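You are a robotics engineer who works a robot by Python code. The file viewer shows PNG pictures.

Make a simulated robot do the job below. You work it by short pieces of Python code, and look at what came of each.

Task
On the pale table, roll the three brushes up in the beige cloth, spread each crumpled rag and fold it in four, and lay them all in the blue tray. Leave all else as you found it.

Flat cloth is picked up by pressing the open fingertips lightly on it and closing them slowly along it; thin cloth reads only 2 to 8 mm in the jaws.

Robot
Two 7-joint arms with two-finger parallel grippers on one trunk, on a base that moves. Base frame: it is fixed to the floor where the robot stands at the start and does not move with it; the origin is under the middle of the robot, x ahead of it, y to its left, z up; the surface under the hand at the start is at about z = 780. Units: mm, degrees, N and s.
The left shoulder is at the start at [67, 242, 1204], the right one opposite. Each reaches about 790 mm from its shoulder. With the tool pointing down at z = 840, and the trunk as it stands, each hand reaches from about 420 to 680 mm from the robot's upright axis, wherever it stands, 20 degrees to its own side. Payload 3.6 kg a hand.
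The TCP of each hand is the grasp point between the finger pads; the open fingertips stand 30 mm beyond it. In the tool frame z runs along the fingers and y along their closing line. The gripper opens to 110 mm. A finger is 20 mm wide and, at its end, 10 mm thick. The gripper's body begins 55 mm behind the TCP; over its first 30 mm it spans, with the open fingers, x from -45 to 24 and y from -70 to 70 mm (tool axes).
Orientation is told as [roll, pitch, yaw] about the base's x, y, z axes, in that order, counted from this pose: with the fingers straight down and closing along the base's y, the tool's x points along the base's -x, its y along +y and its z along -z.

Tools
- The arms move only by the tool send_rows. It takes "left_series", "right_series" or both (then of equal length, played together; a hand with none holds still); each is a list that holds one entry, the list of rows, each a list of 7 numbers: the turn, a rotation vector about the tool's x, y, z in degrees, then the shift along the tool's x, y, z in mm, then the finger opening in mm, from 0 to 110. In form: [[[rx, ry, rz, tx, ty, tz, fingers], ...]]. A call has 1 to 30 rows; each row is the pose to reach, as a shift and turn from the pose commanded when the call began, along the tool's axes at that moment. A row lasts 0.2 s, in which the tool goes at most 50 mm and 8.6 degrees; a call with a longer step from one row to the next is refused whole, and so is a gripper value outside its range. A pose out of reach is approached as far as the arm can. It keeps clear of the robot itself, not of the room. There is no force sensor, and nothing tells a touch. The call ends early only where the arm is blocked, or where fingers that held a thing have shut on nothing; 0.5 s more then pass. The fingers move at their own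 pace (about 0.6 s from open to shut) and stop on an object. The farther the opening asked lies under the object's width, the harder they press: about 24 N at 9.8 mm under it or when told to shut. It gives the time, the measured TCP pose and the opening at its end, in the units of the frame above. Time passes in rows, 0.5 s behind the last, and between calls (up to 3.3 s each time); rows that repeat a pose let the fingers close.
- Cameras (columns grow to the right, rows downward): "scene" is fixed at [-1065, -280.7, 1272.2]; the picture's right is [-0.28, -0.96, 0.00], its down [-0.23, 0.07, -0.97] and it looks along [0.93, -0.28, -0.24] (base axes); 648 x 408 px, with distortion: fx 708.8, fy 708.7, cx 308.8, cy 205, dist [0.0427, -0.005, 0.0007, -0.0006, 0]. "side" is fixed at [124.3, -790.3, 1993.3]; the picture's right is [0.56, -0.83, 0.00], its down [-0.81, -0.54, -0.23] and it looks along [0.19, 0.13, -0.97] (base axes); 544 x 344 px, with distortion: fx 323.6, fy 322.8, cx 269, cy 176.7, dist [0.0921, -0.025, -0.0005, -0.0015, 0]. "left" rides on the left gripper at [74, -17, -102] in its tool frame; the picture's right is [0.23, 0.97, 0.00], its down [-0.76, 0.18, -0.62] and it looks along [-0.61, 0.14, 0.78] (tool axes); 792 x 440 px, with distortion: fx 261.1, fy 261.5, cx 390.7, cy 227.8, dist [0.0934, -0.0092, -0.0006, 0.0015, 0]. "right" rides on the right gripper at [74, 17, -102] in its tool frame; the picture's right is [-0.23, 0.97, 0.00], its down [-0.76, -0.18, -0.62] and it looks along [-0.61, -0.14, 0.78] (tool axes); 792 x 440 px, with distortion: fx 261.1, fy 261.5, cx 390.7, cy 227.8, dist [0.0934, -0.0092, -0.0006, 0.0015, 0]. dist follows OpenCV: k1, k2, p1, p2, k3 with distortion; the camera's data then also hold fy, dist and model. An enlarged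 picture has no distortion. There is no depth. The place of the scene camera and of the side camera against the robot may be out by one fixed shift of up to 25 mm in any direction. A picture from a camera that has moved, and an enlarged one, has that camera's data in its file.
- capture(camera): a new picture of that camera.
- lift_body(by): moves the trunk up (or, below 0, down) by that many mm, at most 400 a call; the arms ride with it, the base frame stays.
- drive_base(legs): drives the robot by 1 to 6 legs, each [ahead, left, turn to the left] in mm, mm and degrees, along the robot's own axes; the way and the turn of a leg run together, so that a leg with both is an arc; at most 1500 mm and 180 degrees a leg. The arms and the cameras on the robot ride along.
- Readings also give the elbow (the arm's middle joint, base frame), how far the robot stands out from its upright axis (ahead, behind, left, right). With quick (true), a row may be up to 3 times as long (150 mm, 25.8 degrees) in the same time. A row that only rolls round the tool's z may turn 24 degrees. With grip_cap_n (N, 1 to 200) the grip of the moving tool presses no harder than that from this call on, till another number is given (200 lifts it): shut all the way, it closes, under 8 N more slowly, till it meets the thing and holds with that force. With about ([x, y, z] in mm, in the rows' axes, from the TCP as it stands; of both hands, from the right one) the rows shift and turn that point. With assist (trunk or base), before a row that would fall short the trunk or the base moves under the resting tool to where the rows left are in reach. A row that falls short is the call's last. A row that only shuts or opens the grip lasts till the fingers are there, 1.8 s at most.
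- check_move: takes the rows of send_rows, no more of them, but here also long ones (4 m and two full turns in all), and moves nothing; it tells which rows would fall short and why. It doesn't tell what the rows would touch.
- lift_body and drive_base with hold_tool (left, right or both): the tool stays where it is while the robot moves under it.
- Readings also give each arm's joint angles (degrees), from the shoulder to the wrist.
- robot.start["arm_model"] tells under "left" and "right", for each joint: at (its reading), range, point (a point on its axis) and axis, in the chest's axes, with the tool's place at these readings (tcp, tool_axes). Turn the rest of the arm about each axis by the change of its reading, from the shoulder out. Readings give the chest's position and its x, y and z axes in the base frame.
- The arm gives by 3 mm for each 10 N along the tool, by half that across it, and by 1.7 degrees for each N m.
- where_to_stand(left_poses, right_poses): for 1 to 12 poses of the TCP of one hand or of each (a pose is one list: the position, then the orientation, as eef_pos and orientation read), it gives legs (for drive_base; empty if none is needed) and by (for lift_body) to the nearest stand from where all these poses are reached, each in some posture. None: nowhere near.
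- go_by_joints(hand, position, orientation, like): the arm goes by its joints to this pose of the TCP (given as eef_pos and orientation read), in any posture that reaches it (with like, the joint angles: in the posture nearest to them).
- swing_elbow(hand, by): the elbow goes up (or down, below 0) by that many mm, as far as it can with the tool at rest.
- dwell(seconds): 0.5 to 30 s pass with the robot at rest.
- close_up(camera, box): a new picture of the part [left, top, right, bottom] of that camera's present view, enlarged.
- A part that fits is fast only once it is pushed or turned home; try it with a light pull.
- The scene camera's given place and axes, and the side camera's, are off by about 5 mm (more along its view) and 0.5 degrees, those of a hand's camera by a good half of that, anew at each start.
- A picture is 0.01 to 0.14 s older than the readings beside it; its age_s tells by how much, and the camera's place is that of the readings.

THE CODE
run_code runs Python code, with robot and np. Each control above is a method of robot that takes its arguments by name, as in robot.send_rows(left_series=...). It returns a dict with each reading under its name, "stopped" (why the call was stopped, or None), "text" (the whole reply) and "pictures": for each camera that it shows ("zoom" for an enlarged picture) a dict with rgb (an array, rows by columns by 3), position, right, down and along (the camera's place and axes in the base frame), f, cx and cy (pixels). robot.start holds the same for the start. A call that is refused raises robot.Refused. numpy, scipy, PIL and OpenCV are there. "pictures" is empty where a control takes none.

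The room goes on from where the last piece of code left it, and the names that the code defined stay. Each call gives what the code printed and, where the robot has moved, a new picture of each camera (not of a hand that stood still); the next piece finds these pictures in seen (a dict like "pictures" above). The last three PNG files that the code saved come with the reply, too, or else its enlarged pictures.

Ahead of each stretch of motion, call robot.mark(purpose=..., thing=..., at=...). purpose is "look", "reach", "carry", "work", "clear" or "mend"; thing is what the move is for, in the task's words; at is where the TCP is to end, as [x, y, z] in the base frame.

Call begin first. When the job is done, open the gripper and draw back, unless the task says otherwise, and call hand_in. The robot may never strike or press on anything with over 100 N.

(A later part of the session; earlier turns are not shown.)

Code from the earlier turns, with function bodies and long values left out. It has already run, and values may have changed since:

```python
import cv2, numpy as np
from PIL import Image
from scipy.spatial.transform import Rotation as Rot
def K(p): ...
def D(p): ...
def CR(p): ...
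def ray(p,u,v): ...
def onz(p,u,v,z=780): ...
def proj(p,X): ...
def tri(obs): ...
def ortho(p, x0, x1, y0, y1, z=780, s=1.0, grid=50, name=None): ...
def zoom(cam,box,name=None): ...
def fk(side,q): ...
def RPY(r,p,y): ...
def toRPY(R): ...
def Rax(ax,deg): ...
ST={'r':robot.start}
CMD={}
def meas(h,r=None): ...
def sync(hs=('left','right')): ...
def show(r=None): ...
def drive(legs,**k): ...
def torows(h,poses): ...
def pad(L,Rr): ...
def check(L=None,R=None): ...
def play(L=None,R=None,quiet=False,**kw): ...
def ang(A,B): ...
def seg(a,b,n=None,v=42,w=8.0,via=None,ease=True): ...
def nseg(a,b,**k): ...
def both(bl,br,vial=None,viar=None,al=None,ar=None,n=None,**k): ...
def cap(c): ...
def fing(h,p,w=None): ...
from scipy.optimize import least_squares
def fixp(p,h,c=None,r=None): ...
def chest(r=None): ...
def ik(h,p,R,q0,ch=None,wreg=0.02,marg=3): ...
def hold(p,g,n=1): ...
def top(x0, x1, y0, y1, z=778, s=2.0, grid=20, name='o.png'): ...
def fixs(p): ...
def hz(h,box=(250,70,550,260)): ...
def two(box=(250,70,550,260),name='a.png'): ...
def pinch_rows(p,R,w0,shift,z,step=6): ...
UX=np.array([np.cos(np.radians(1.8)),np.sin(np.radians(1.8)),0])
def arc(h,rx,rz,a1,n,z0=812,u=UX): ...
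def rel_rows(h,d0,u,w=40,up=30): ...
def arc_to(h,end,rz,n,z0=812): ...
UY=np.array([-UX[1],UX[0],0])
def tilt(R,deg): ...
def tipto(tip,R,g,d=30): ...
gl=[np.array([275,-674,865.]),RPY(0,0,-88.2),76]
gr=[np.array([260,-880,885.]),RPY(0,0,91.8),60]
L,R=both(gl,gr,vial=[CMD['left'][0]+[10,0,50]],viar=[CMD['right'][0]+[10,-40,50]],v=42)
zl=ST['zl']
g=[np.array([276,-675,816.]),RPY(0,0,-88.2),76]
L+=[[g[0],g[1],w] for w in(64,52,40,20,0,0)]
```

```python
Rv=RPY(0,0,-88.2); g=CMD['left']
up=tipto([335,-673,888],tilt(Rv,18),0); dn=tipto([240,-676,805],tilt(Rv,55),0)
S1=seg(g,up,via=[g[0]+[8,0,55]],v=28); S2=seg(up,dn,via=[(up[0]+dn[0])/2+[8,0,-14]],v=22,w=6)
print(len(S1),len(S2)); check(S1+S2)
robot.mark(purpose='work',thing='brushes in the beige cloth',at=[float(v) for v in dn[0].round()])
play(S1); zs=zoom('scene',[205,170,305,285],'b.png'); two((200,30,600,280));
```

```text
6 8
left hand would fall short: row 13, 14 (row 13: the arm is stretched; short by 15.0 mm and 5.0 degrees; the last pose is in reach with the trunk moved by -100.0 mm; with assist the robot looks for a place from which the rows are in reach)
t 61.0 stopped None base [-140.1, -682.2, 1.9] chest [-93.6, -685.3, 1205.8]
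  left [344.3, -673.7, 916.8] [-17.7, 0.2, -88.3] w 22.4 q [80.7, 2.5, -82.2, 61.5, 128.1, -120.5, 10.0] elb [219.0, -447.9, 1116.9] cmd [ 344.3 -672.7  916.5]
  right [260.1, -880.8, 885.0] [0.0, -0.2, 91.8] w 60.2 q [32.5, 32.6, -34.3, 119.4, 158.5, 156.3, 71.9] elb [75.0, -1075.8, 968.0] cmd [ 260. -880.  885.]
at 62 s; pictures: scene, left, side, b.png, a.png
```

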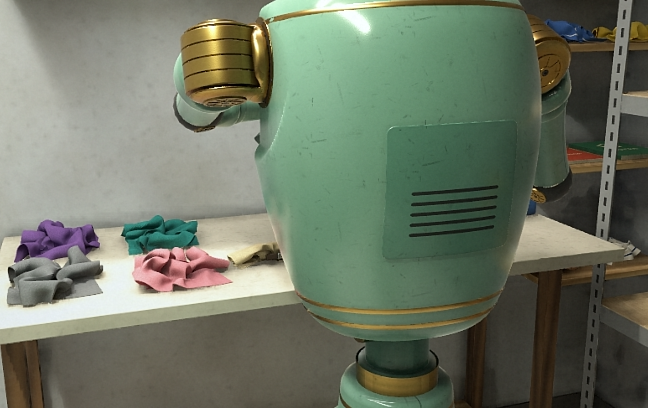

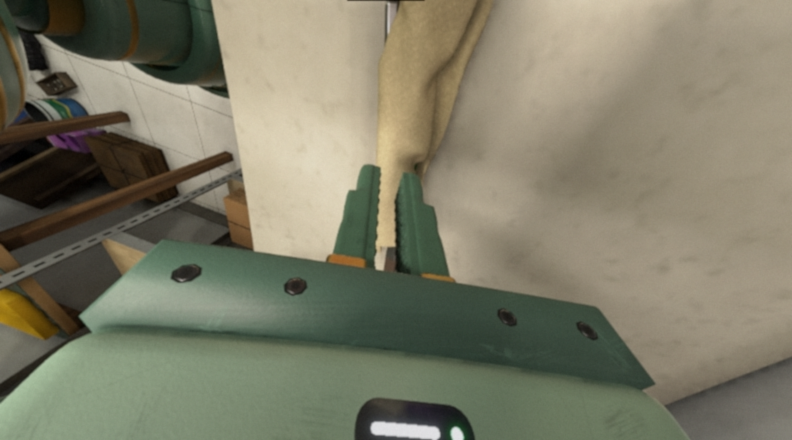

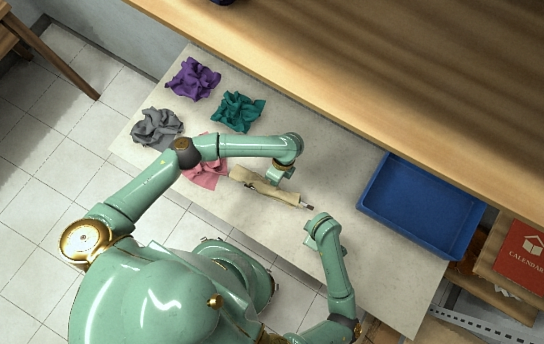

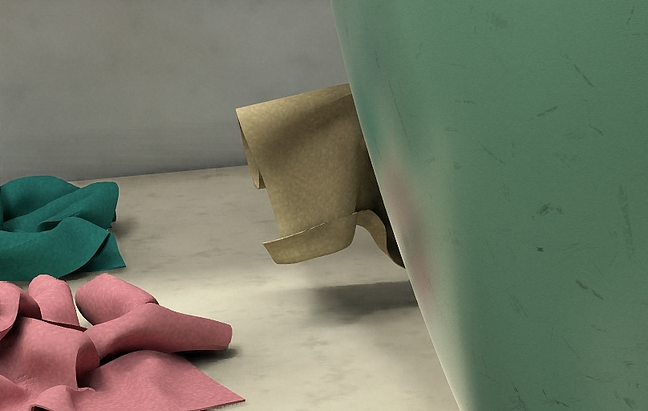

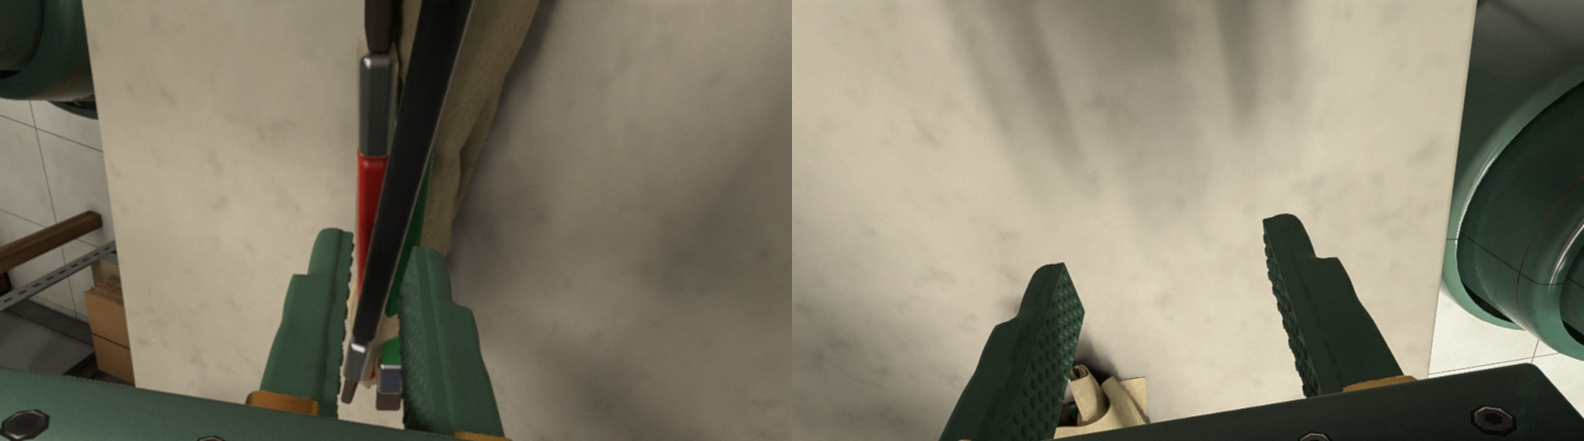

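```python
r=robot.capture(camera='left'); print(r['text']); Image.fromarray(r['pictures']['left']['rgb']).save('c.png')
zs=zoom('scene',[195,170,315,295],'b.png'); top(120,480,-900,-450,z=800);
```

```text
taken
at 62 s; pictures: c.png, b.png, o.png
```

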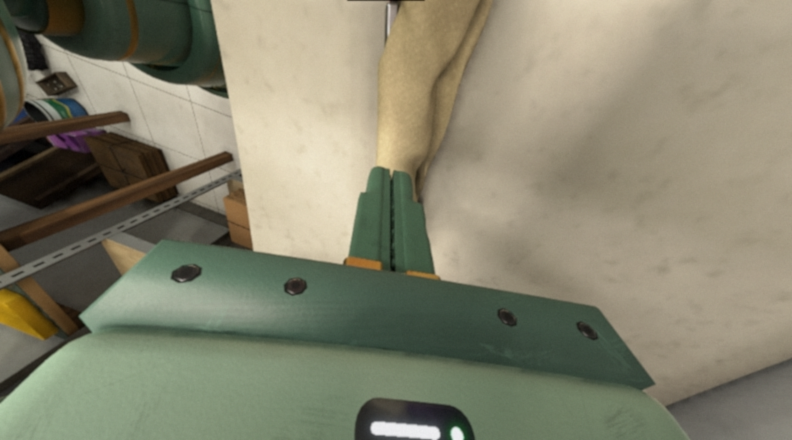

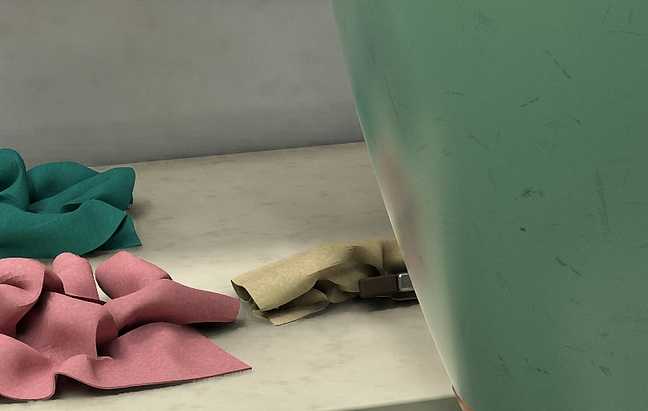

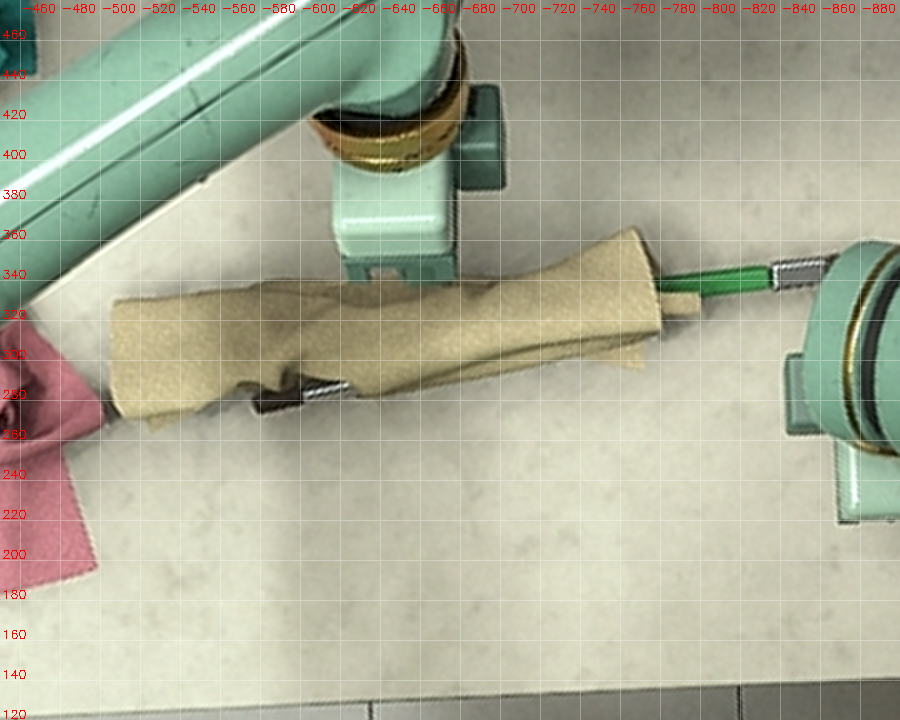

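```python
a=zoom('left',[300,0,540,200]); b=zoom('right',[290,150,470,270])
Image.fromarray(np.hstack([a['rgb'][:440],b['rgb'][:440]])).save('a.png')
zs=zoom('scene',[220,235,300,285],'b.png')
top(240,390,-900,-480,z=790,s=3.5,grid=0);
```

```text
at 62 s; pictures: a.png, b.png, o.png
```

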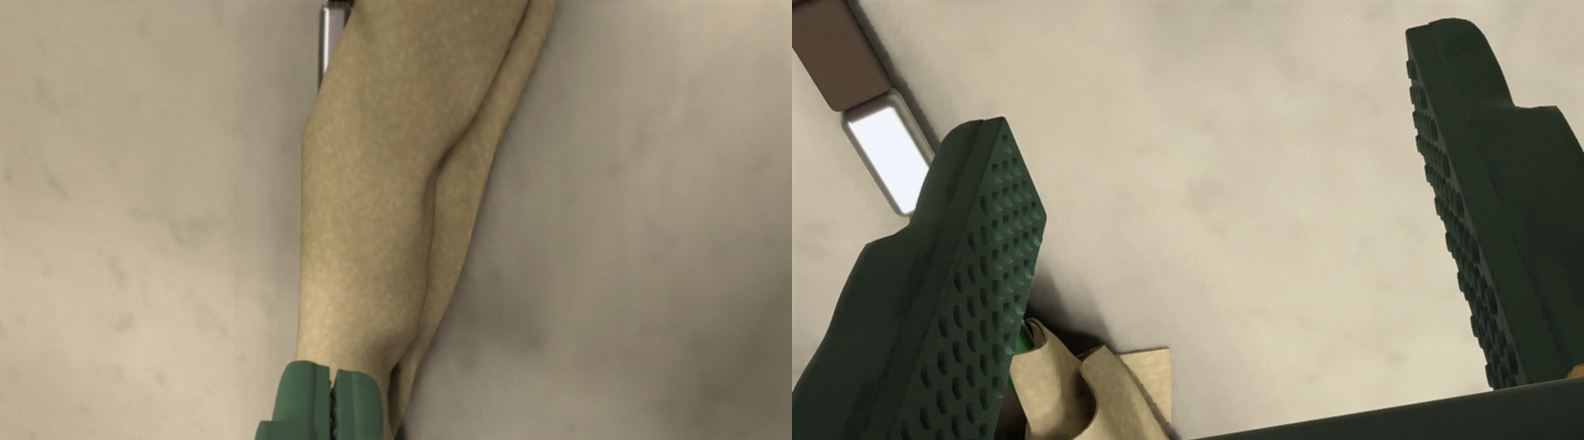

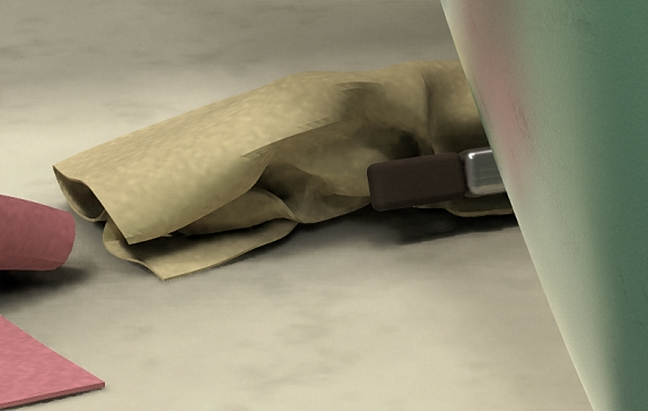

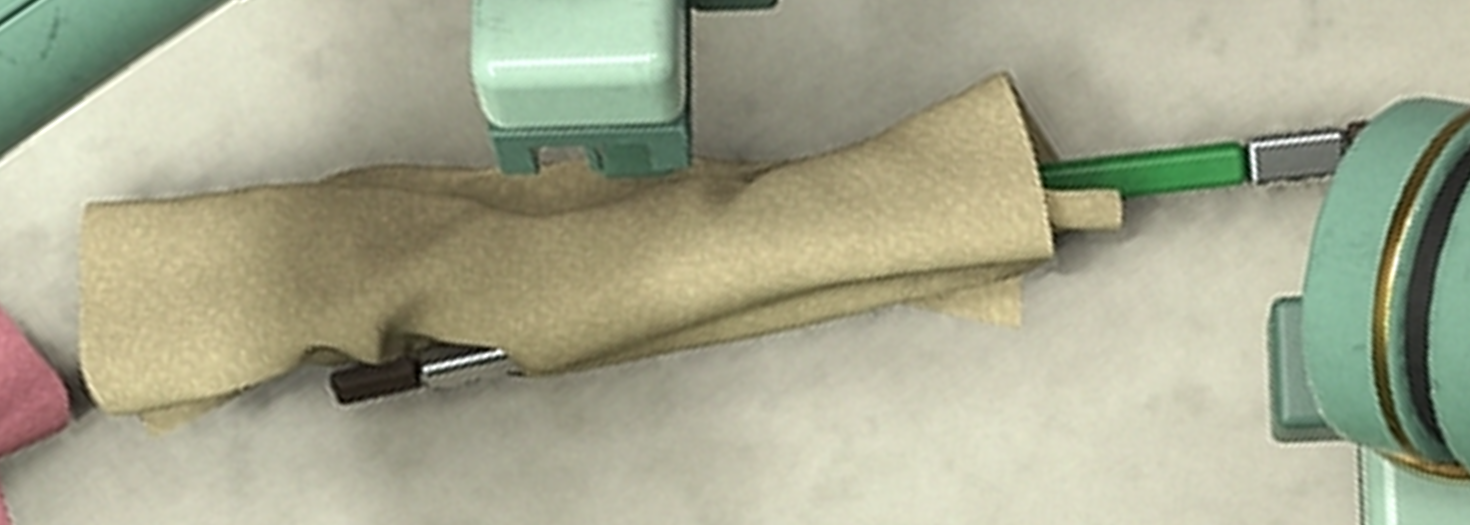

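```python
robot.mark(purpose='mend',thing='green and red brushes',at=[341,-824,850])
gl=[np.array([279,-588,865.]),RPY(0,0,-79.5),26]; gr=[np.array([341,-824,850.]),RPY(0,0,96),30]
L,R=both(gl,gr,v=36)
L0=fixp(cap('left'),'left'); Lz0=hz('left',(300,0,540,200))
play(L,R,grip_cap_n=200); two((200,30,600,280)); zs=zoom('scene',[220,215,310,290],'b.png')
```

```text
t 63.8 stopped None base [-140.1, -682.2, 1.9] chest [-93.9, -685.1, 1206.4]
  left [278.8, -588.0, 865.4] [0.3, -0.2, -79.6] w 26.2 q [70.8, 27.3, -85.1, 104.2, 99.0, -106.9, 28.9] elb [175.1, -317.1, 1076.1] cmd [ 279. -588.  865.]
  right [341.4, -824.3, 849.5] [0.1, -0.1, 95.9] w 30.2 q [39.3, 15.4, -34.3, 94.2, 153.3, 145.5, 64.8] elb [116.0, -987.0, 957.0] cmd [ 341. -824.  850.]
at 64 s; pictures: scene, right, left, side, a.png, b.png
```

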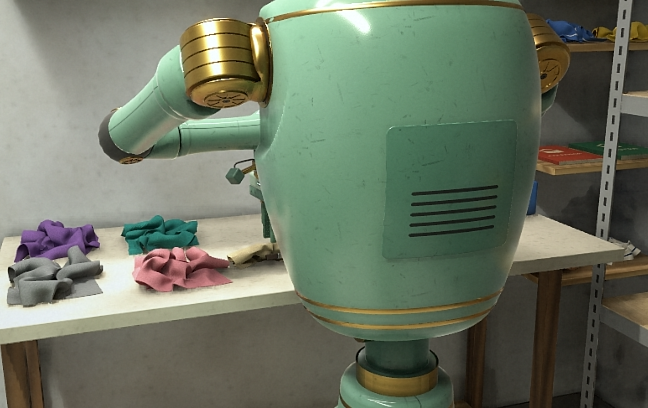

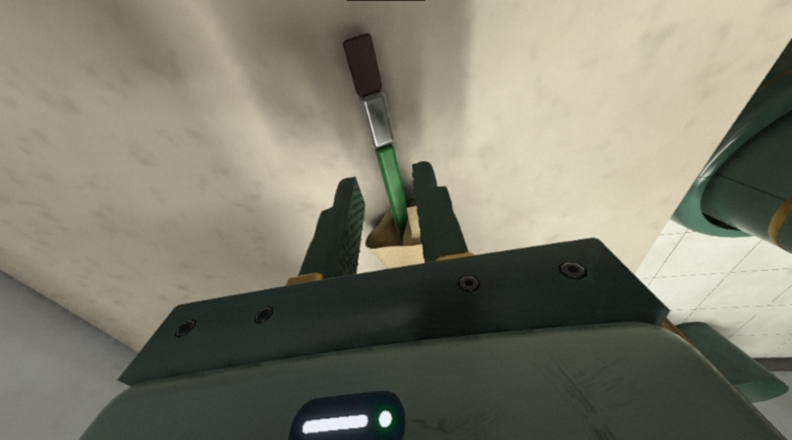

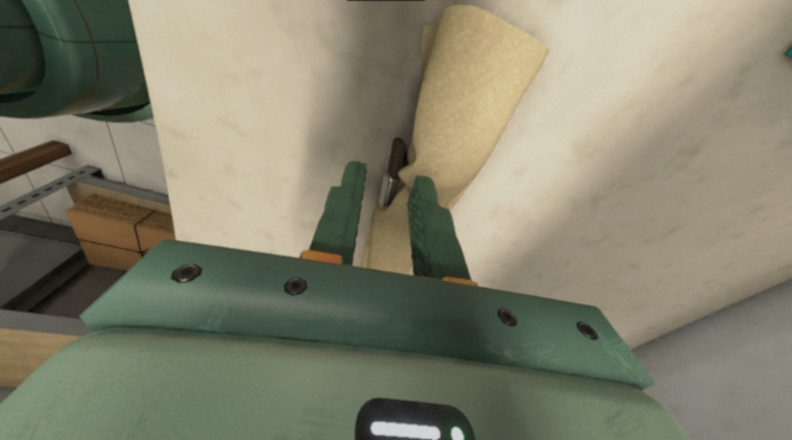

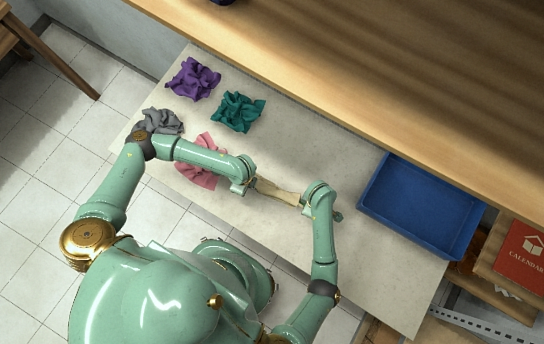

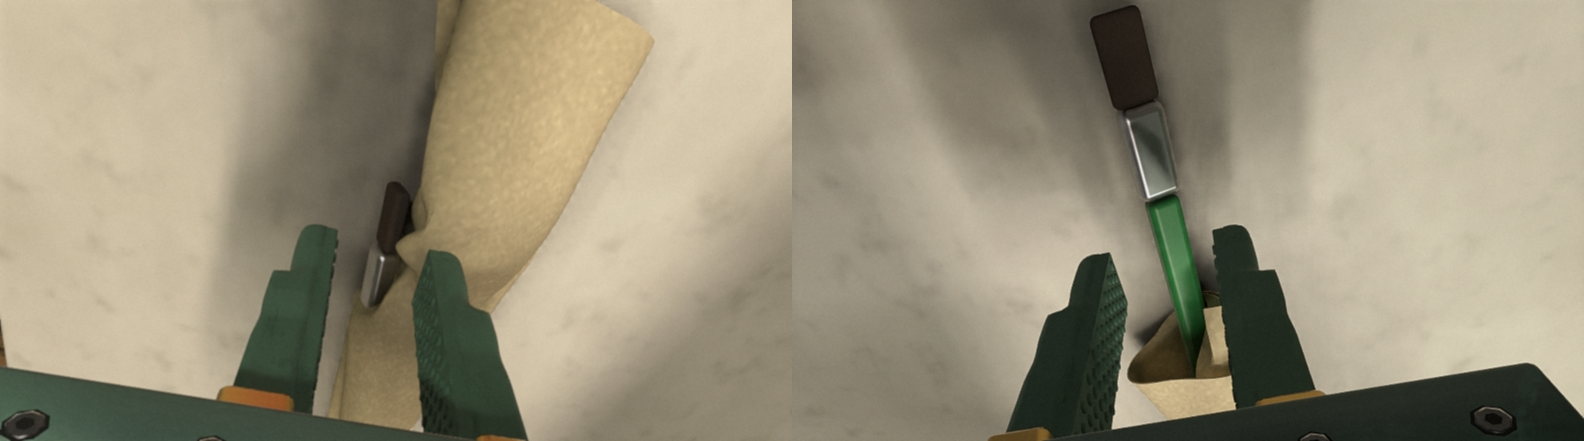

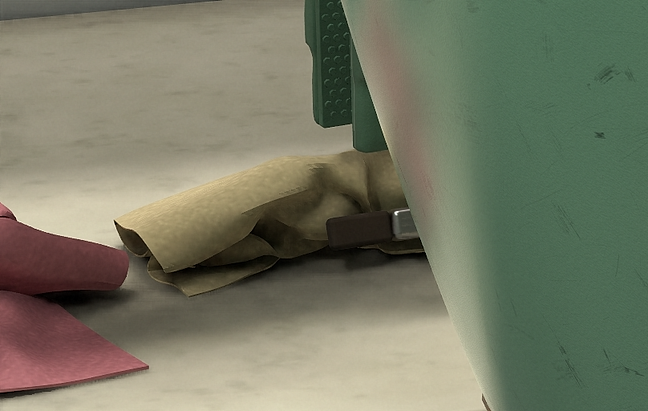

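```python
P,Rl,w=meas('left')
ptsS=[(P+Rl@np.array([10,-(w/2+7),30]),(359,151)),(P+Rl@np.array([10,w/2,30]),(321,127)),(np.array([201.4,-490.4,780]),(148,367))]
print([(p.round(1),proj(fixs(zs),[p]).round(1),uv) for p,uv in ptsS])
def fixc(p,c=None):
    c=SC if c is None else c
    q=fixs(p); dR=Rot.from_rotvec(np.radians(c[3:])).as_matrix(); q['position']=q['position']+c[:3]
    for k in('right','down','along'): q[k]=dR@np.array(p[k])
    return q
def res(c): return np.r_[np.concatenate([(proj(fixc(zs,c),[p])[0]-uv)/4 for p,uv in ptsS]),c[:3]/8,c[3:]/0.5]
s_=least_squares(res,np.zeros(6)); SC=s_.x; print(SC.round(2),s_.fun.round(1))
zc=fixc(zs); zl,zr=ST['zl'],ST['zr']
print('red tip top',tri([(zc,328,218),(zl,391,182)]))
print('red junction top',tri([(zc,392,210),(zl,381,250)]))
print([onz(zr,u-792,v,785).round(1) for u,v in[(1114,10),(1164,200),(1196,340)]])
```

```text
[(array([ 257.4, -581.9,  835.3]), array([[325.7, 158.1]]), (359, 151)), (array([ 290.1, -575.9,  835.4]), array([[289.9, 134.4]]), (321, 127)), (array([ 201.4, -490.4,  780. ]), array([[107.6, 377.7]]), (148, 367))]
[-2.51  6.01 -0.29  0.24  0.    0.23] [ 0.2 -0.3  0.7 -0.2 -1.   0.5 -0.3  0.8 -0.   0.5  0.   0.5]
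red tip top (array([ 278.07506713, -572.96489066,  803.29158707]), [1.1, 1.1])
red junction top (array([ 285.69707691, -599.06248916,  801.34388574]), [1.3, 1.3])
[array([ 348.5, -889.9,  785. ]), array([ 342. , -833.1,  785. ]), array([ 336.7, -768.5,  785. ])]
at 64 s; pictures: none, as the robot has not moved
```

```python
gl=[np.array([277,-578,820.]),RPY(0,0,-76),22]; gr=[np.array([341,-822,809.5]),RPY(0,0,95.5),28]
L,R=both(gl,gr,n=4)
L+=[[gl[0]+[1.5,0,0],gl[1],12],[gl[0]+[2.5,0,0],gl[1],0],[gl[0]+[2.5,0,0],gl[1],0]]; R+=hold(gr,16)+hold(gr,0,2)
play(L,R); two((200,30,600,280)); zs=zoom('scene',[220,215,310,290],'b.png')
```

```text
t 65.2 stopped None base [-140.1, -682.2, 1.9] chest [-94.2, -685.0, 1206.0]
  left [279.0, -578.4, 820.7] [0.0, -0.1, -76.2] w 1.6 q [65.5, 27.5, -85.3, 99.9, 92.0, -102.0, 26.3] elb [161.0, -317.1, 1052.0] cmd [ 279.5 -578.   820. ]
  right [340.5, -822.6, 809.6] [0.1, -0.3, 95.6] w 11.1 q [33.1, 8.8, -27.0, 89.6, 146.7, 139.0, 61.3] elb [92.0, -956.0, 934.9] cmd [ 341.  -822.   809.5]
at 66 s; pictures: scene, right, left, side, a.png, b.png
```

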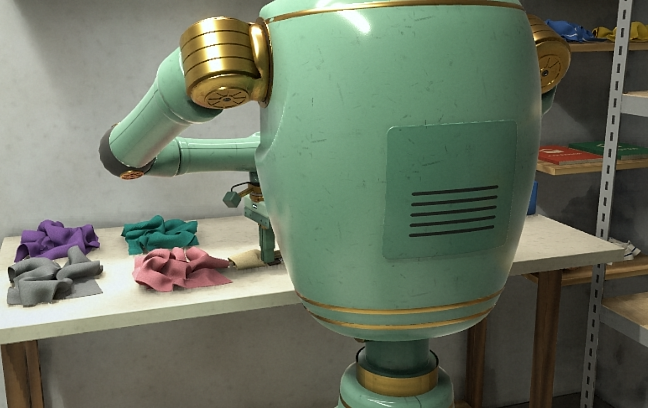

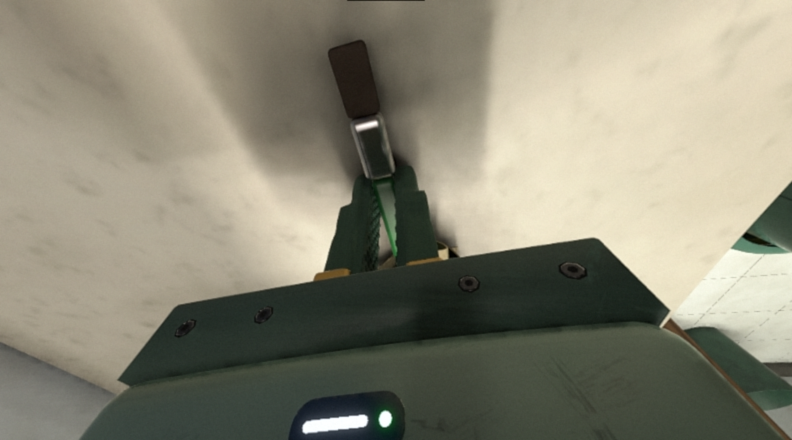

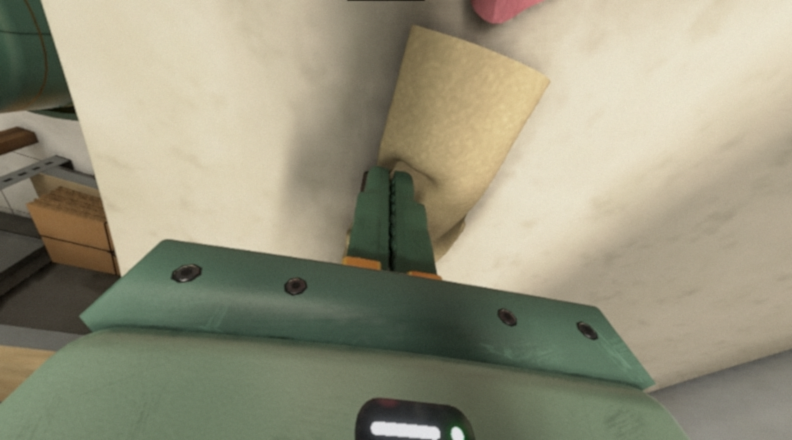

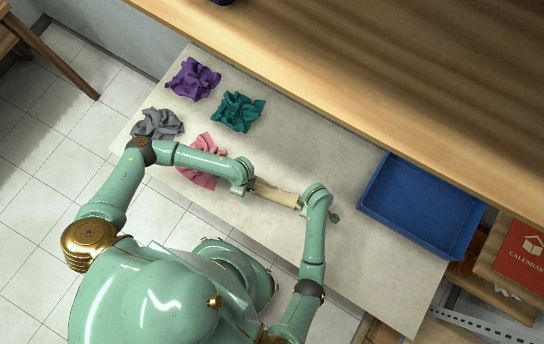

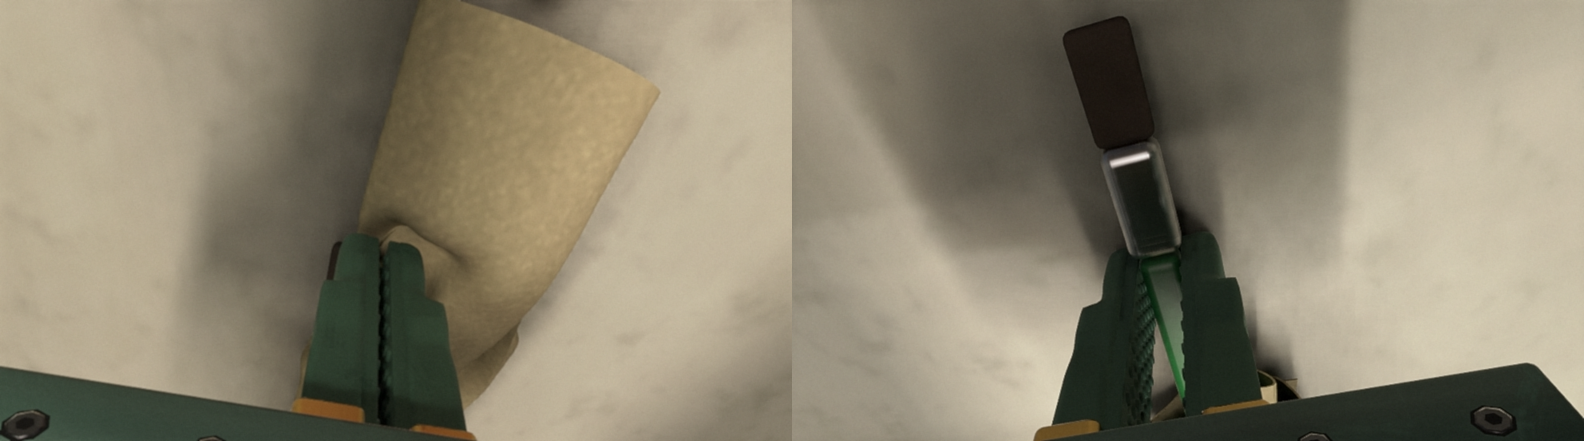

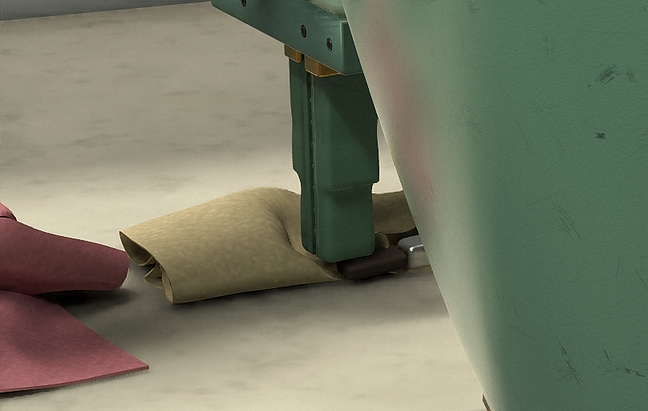

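```python
robot.mark(purpose='mend',thing='green brush',at=[335,-1015,810])
a=CMD['right']; b=[np.array([354,-955,813.]),a[1],0]; c=[np.array([340,-1015,810.5]),RPY(0,0,92),0]
R=seg(a,b,v=28)+seg(b,c,n=2)
play(R=R); top(200,400,-1100,-480,z=790,s=2.4,grid=20); two((200,30,600,280));
```

```text
t 68.5 stopped None base [-140.1, -682.2, 1.9] chest [-93.8, -685.1, 1205.9]
  left [279.5, -578.2, 820.5] [0.0, -0.1, -76.2] w 1.6 q [65.5, 27.5, -85.3, 99.9, 92.0, -102.0, 26.2] elb [161.1, -315.9, 1052.0] cmd [ 279.5 -578.   820. ]
  right [340.2, -1015.6, 810.2] [0.1, -0.2, 92.1] w 11.1 q [26.2, 19.9, -2.3, 90.7, 147.4, 139.4, 38.8] elb [58.0, -1027.1, 934.9] cmd [  340.  -1015.    810.5]
at 69 s; pictures: scene, right, side, o.png, a.png
```

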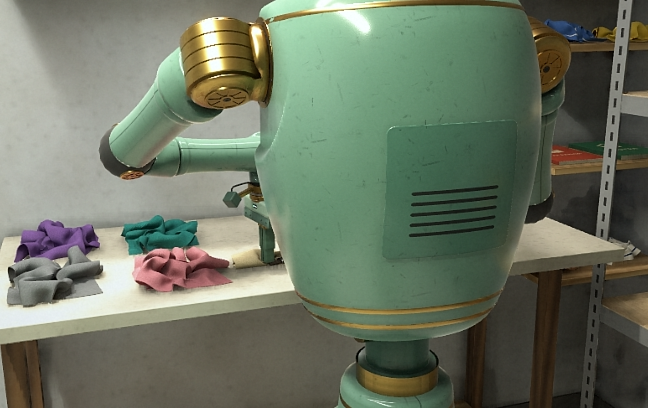

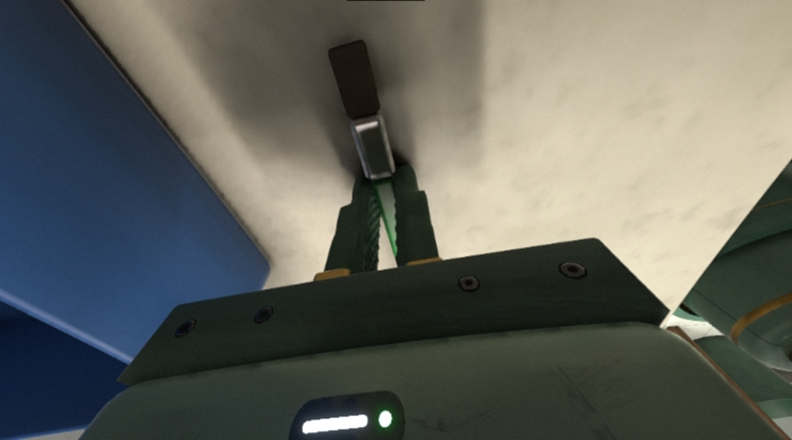

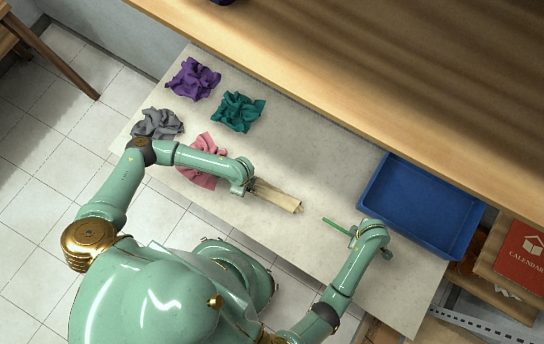

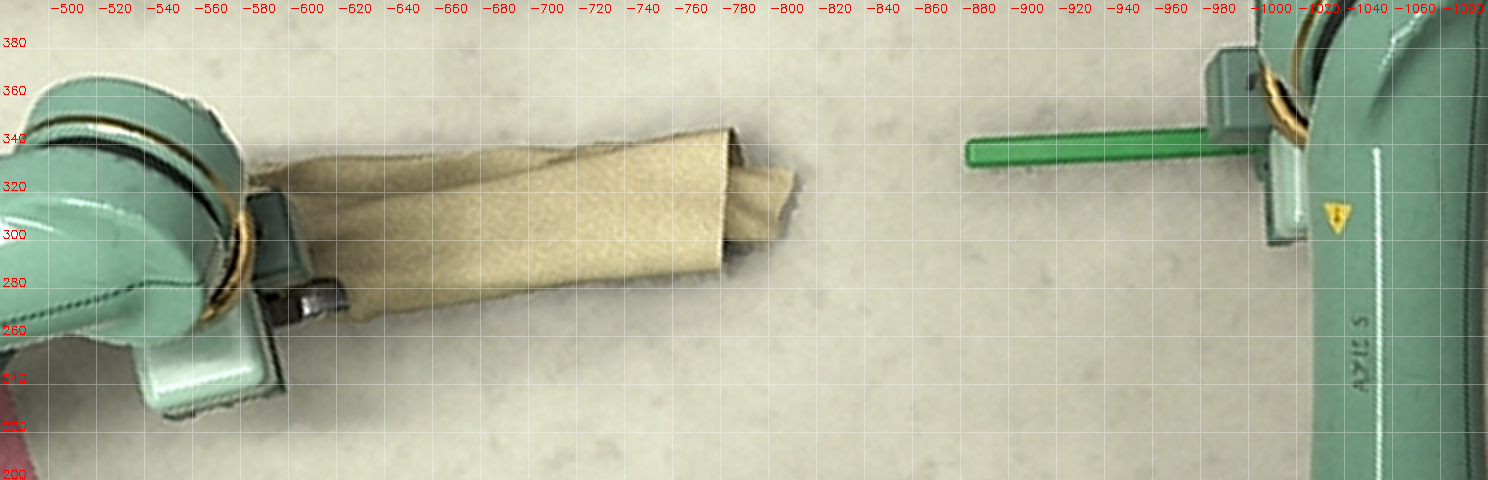

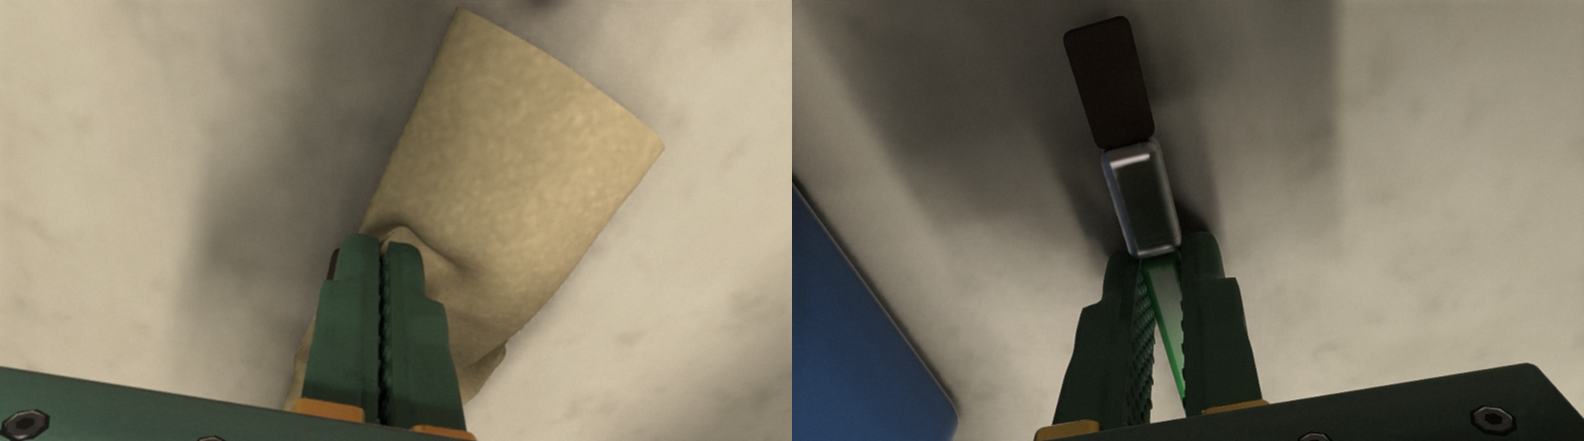

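```python
a=CMD['right']; R=hold(a,24); a=R[-1]
gr=[np.array([312,-796,850.]),RPY(0,0,95),50]
R+=seg(a,gr,via=[a[0]+[0,0,70]],v=42)
l=CMD['left']; L=hold(l,0,2)+[[l[0]+[0,0,4],l[1],14]]; L+=seg(L[-1],[np.array([268,-584,850.]),RPY(0,0,-78),30],via=[l[0]+[0,0,30]],n=len(R)-3)
robot.mark(purpose='mend',thing='red brush',at=[268,-588,811])
play(L,R); two((250,60,550,260)); zs=zoom('scene',[220,215,310,290],'b.png'); top(200,400,-900,-480,z=790,s=3,grid=20);
```

```text
t 72.4 stopped None base [-140.1, -682.2, 1.9] chest [-93.9, -685.0, 1206.4]
  left [268.2, -583.6, 850.0] [0.0, -0.1, -78.0] w 30.5 q [68.8, 28.2, -85.9, 105.2, 96.5, -105.5, 30.2] elb [168.0, -313.2, 1067.0] cmd [ 268. -584.  850.]
  right [312.7, -795.7, 849.8] [0.1, 0.2, 94.7] w 51.0 q [33.4, 8.3, -30.8, 99.2, 131.9, 159.3, 52.9] elb [92.0, -951.0, 935.2] cmd [ 312. -796.  850.]
at 72 s; pictures: scene, right, left, side, a.png, b.png, o.png
```

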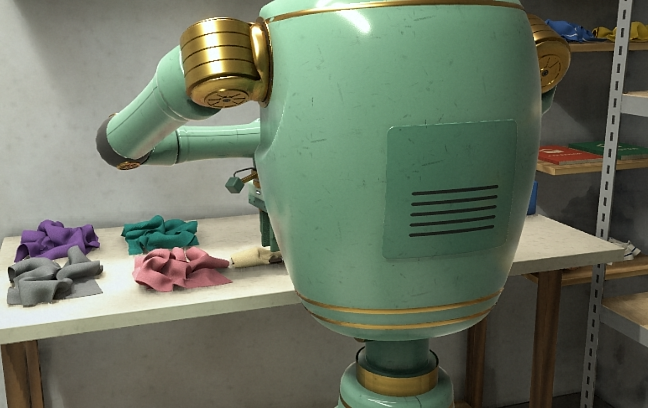

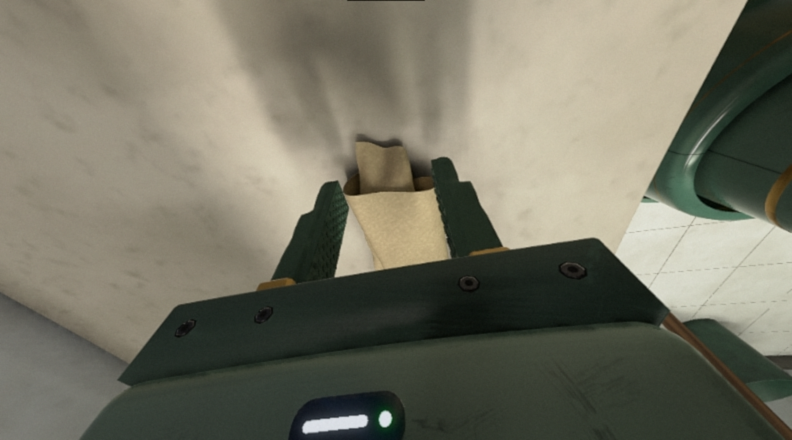

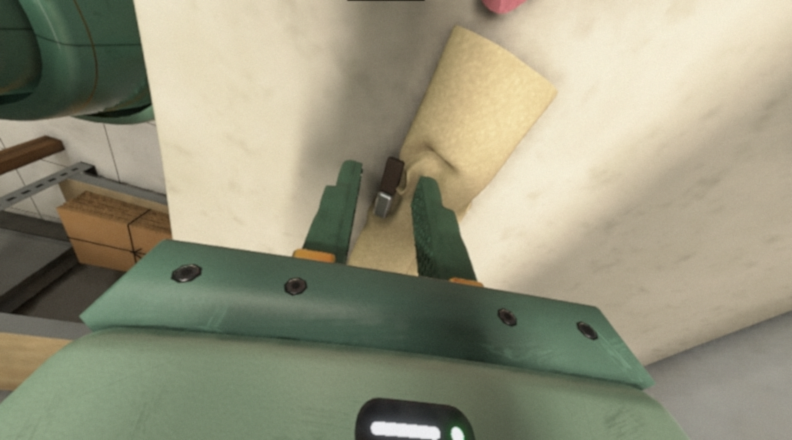

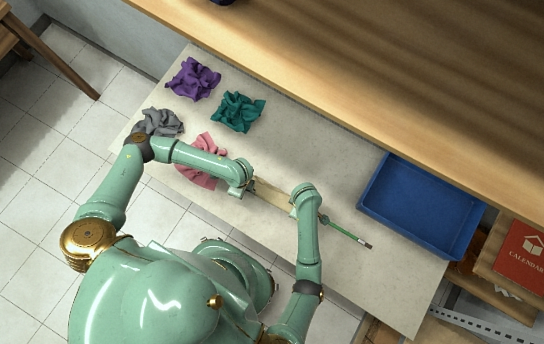

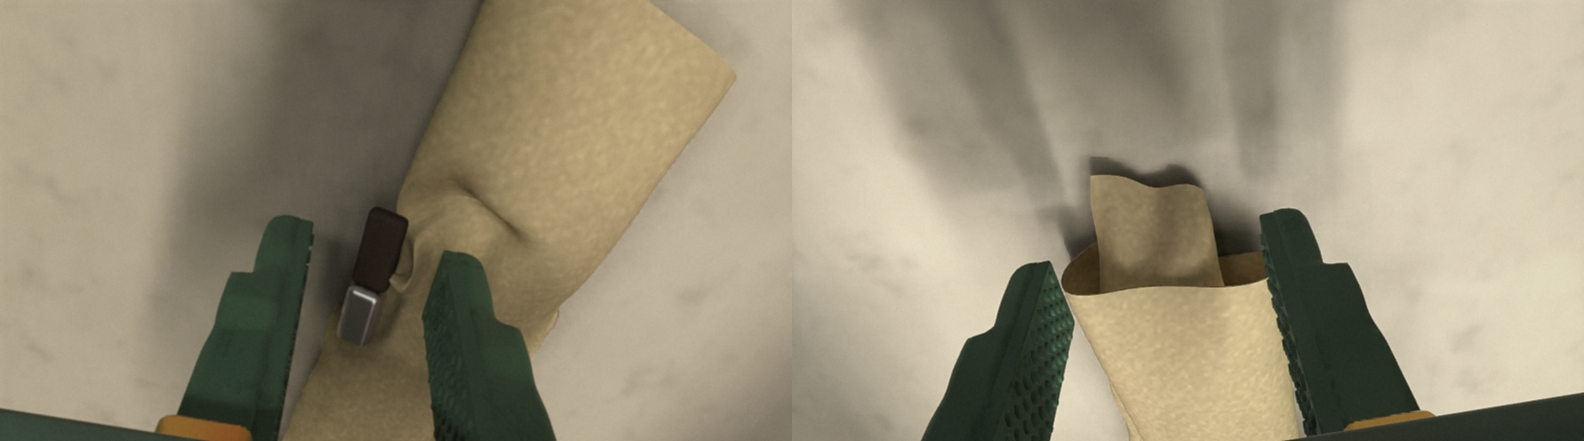

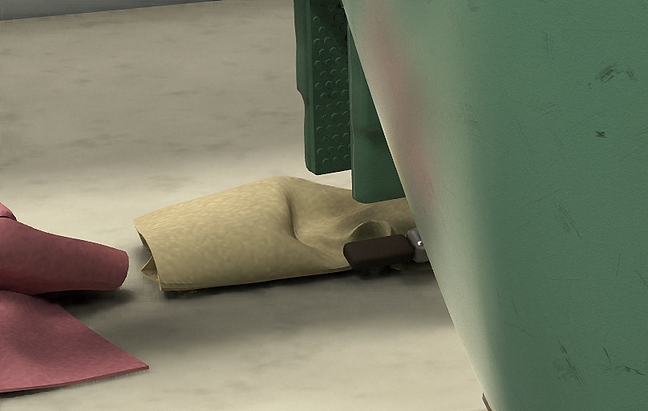

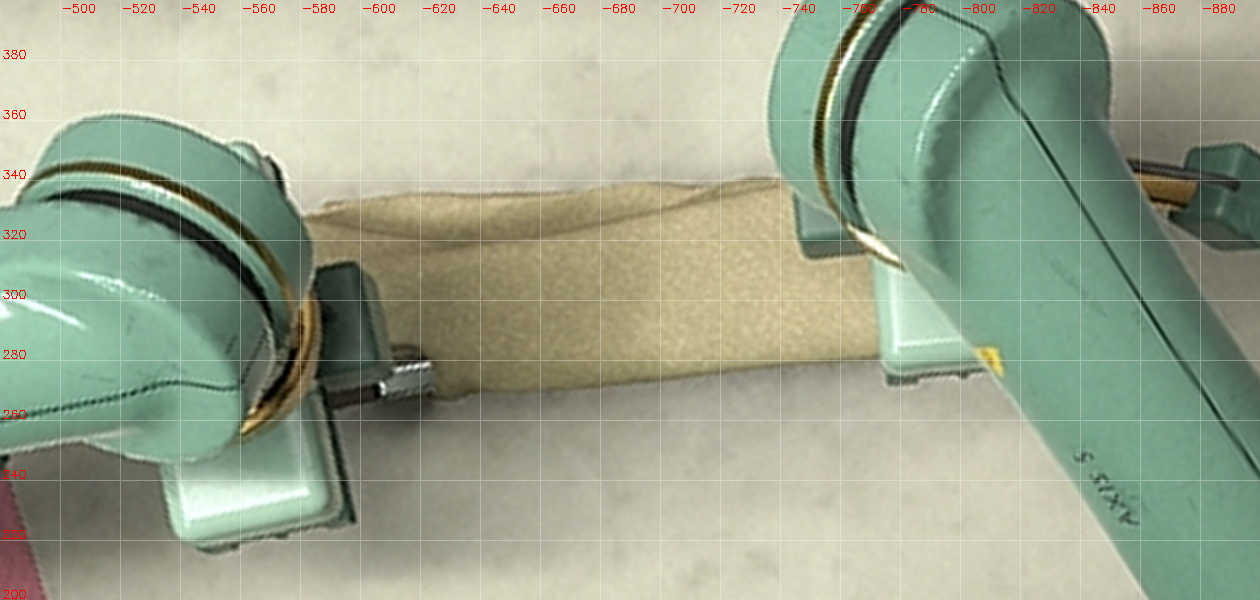

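```python
zc=fixc(zs); zl,zr=ST['zl'],ST['zr']
print('red tip',tri([(zc,345,250),(zl,387,208)]),'junction',tri([(zc,410,246),(zl,368,288)]))
print([onz(zl,u,v,790).round(1) for u,v in[(372,208),(407,218),(355,284),(385,293),(352,345)]])
print([onz(zr,u-792,v,788).round(1) for u,v in[(1092,176),(1203,187),(1100,290),(1222,285)]])
```

```text
red tip (array([ 270.77691579, -577.89162955,  792.72791305]), [0.7, 0.7]) junction (array([ 277.50569657, -604.79682249,  789.7000635 ]), [0.3, 0.3])
[array([ 267.5, -580. ,  790. ]), array([ 277.9, -578.5,  790. ]), array([ 273.2, -604.7,  790. ]), array([ 283. , -603.7,  790. ]), array([ 281.8, -626.7,  790. ])]
[array([ 330.1, -811.5,  788. ]), array([ 299.9, -803.8,  788. ]), array([ 335.9, -775.2,  788. ]), array([ 297.4, -771.4,  788. ])]
at 72 s; pictures: none, as the robot has not moved
```

```python
gl=[np.array([273,-588,821.]),RPY(0,0,-79),26]; gr=[np.array([315,-797,811.]),RPY(0,0,95),44]
L,R=both(gl,gr,n=3)
L+=[[np.array([270,-588,815.]),gl[1],24],[np.array([269,-588,814.]),gl[1],14],[np.array([269,-588,814.]),gl[1],0],[np.array([269,-588,814.]),gl[1],0]]
R+=hold(gr,32)+hold(gr,20)+hold(gr,8)+hold(gr,0)
play(L,R); two((250,60,550,260)); zs=zoom('scene',[220,215,310,290],'b.png');
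```

```text
STOPPED t: 74.3
left_eef_pos: [270.0, -586.0, 823.9]
left_orientation: [0.2, 0.3, -79.0]
left_grip_width: 1.6
left_joint angles: [65.9, 26.7, -86.4, 101.5, 92.3, -103.1, 26.6]
left_elbow: [164.2, -321.0, 1053.1]
right_eef_pos: [314.8, -799.3, 811.8]
right_orientation: [0.0, -0.6, 94.7]
right_grip_width: 8.1
right_joint angles: [27.5, 2.1, -22.9, 94.7, 132.0, 146.3, 53.6]
right_elbow: [65.1, -922.1, 920.0]
left joints allow a turn about the tool's z of: [200.0, -140.0]
right joints allow a turn about the tool's z of: [50.0, -250.0]
trunk travel left (down, up): [-320.0, 443.0]
robot x, y, heading: [-140.1, -682.3, 1.9]
stands out: [510.0, 310.0, 420.0, 300.0]
chest position: [-94.9, -684.9, 1206.4]
chest axes: [[0.991, 0.0314, -0.13], [-0.0316, 0.9995, 0.0], [0.1299, 0.0041, 0.9915]]
stopped in row 6 (left hand): the arm was blocked; the commanded pose is now the measured one
Traceback (most recent call last):
  File "code42", line 6, in <module>
    play(L,R); two((250,60,550,260)); zs=zoom('scene',[220,215,310,290],'b.png');
    ~~~~^^^^^
  File "code6", line 43, in play
    print('STOPPED',r['text']); sync([h for h,S in(('left',L),('right',R)) if S]); raise RuntimeError('stopped')
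                                                                                   ^^^^^^^^^^^^^^^^^^^^^^^^^^^^^
RuntimeError: stopped
at 74 s; pictures: scene, right, left, side
```

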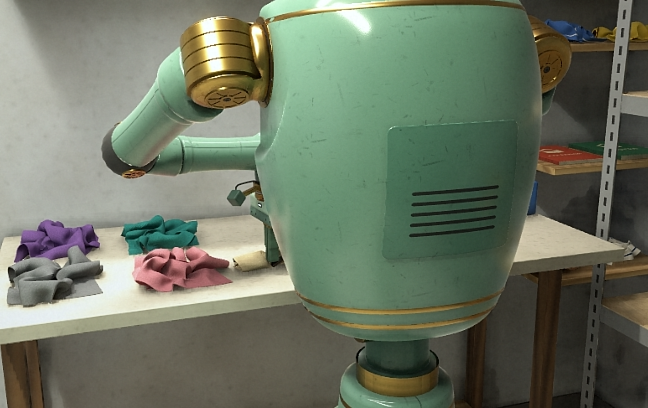

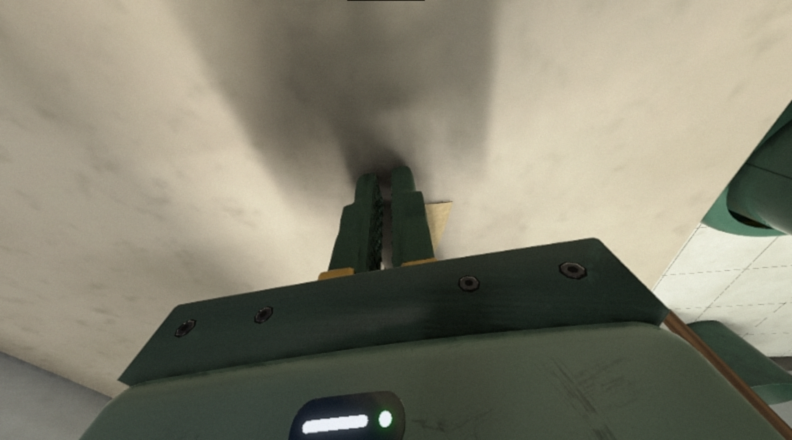

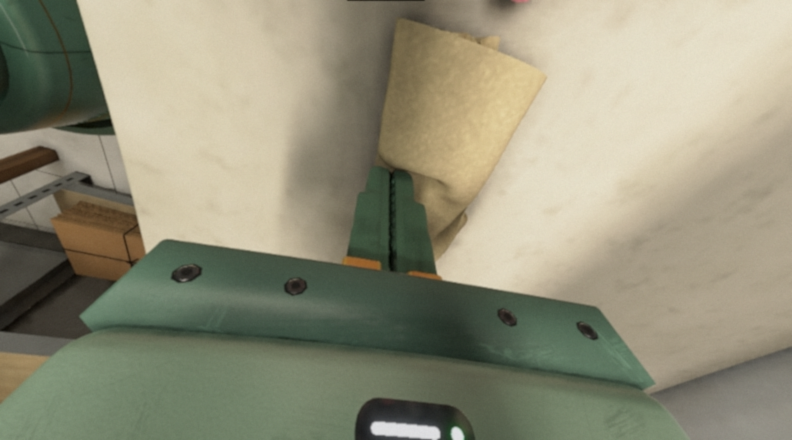

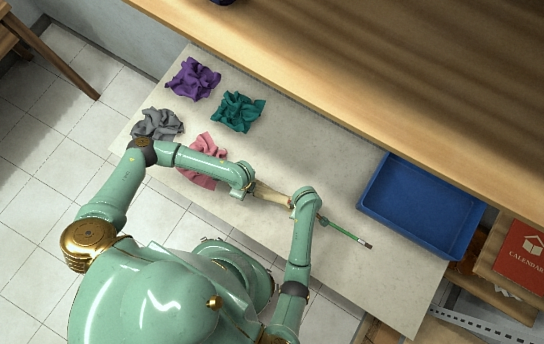

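```python
two((250,60,550,260)); zs=zoom('scene',[220,215,310,290],'b.png'); top(200,400,-900,-480,z=790,s=3,grid=20);
```

```text
at 75 s; pictures: a.png, b.png, o.png
```

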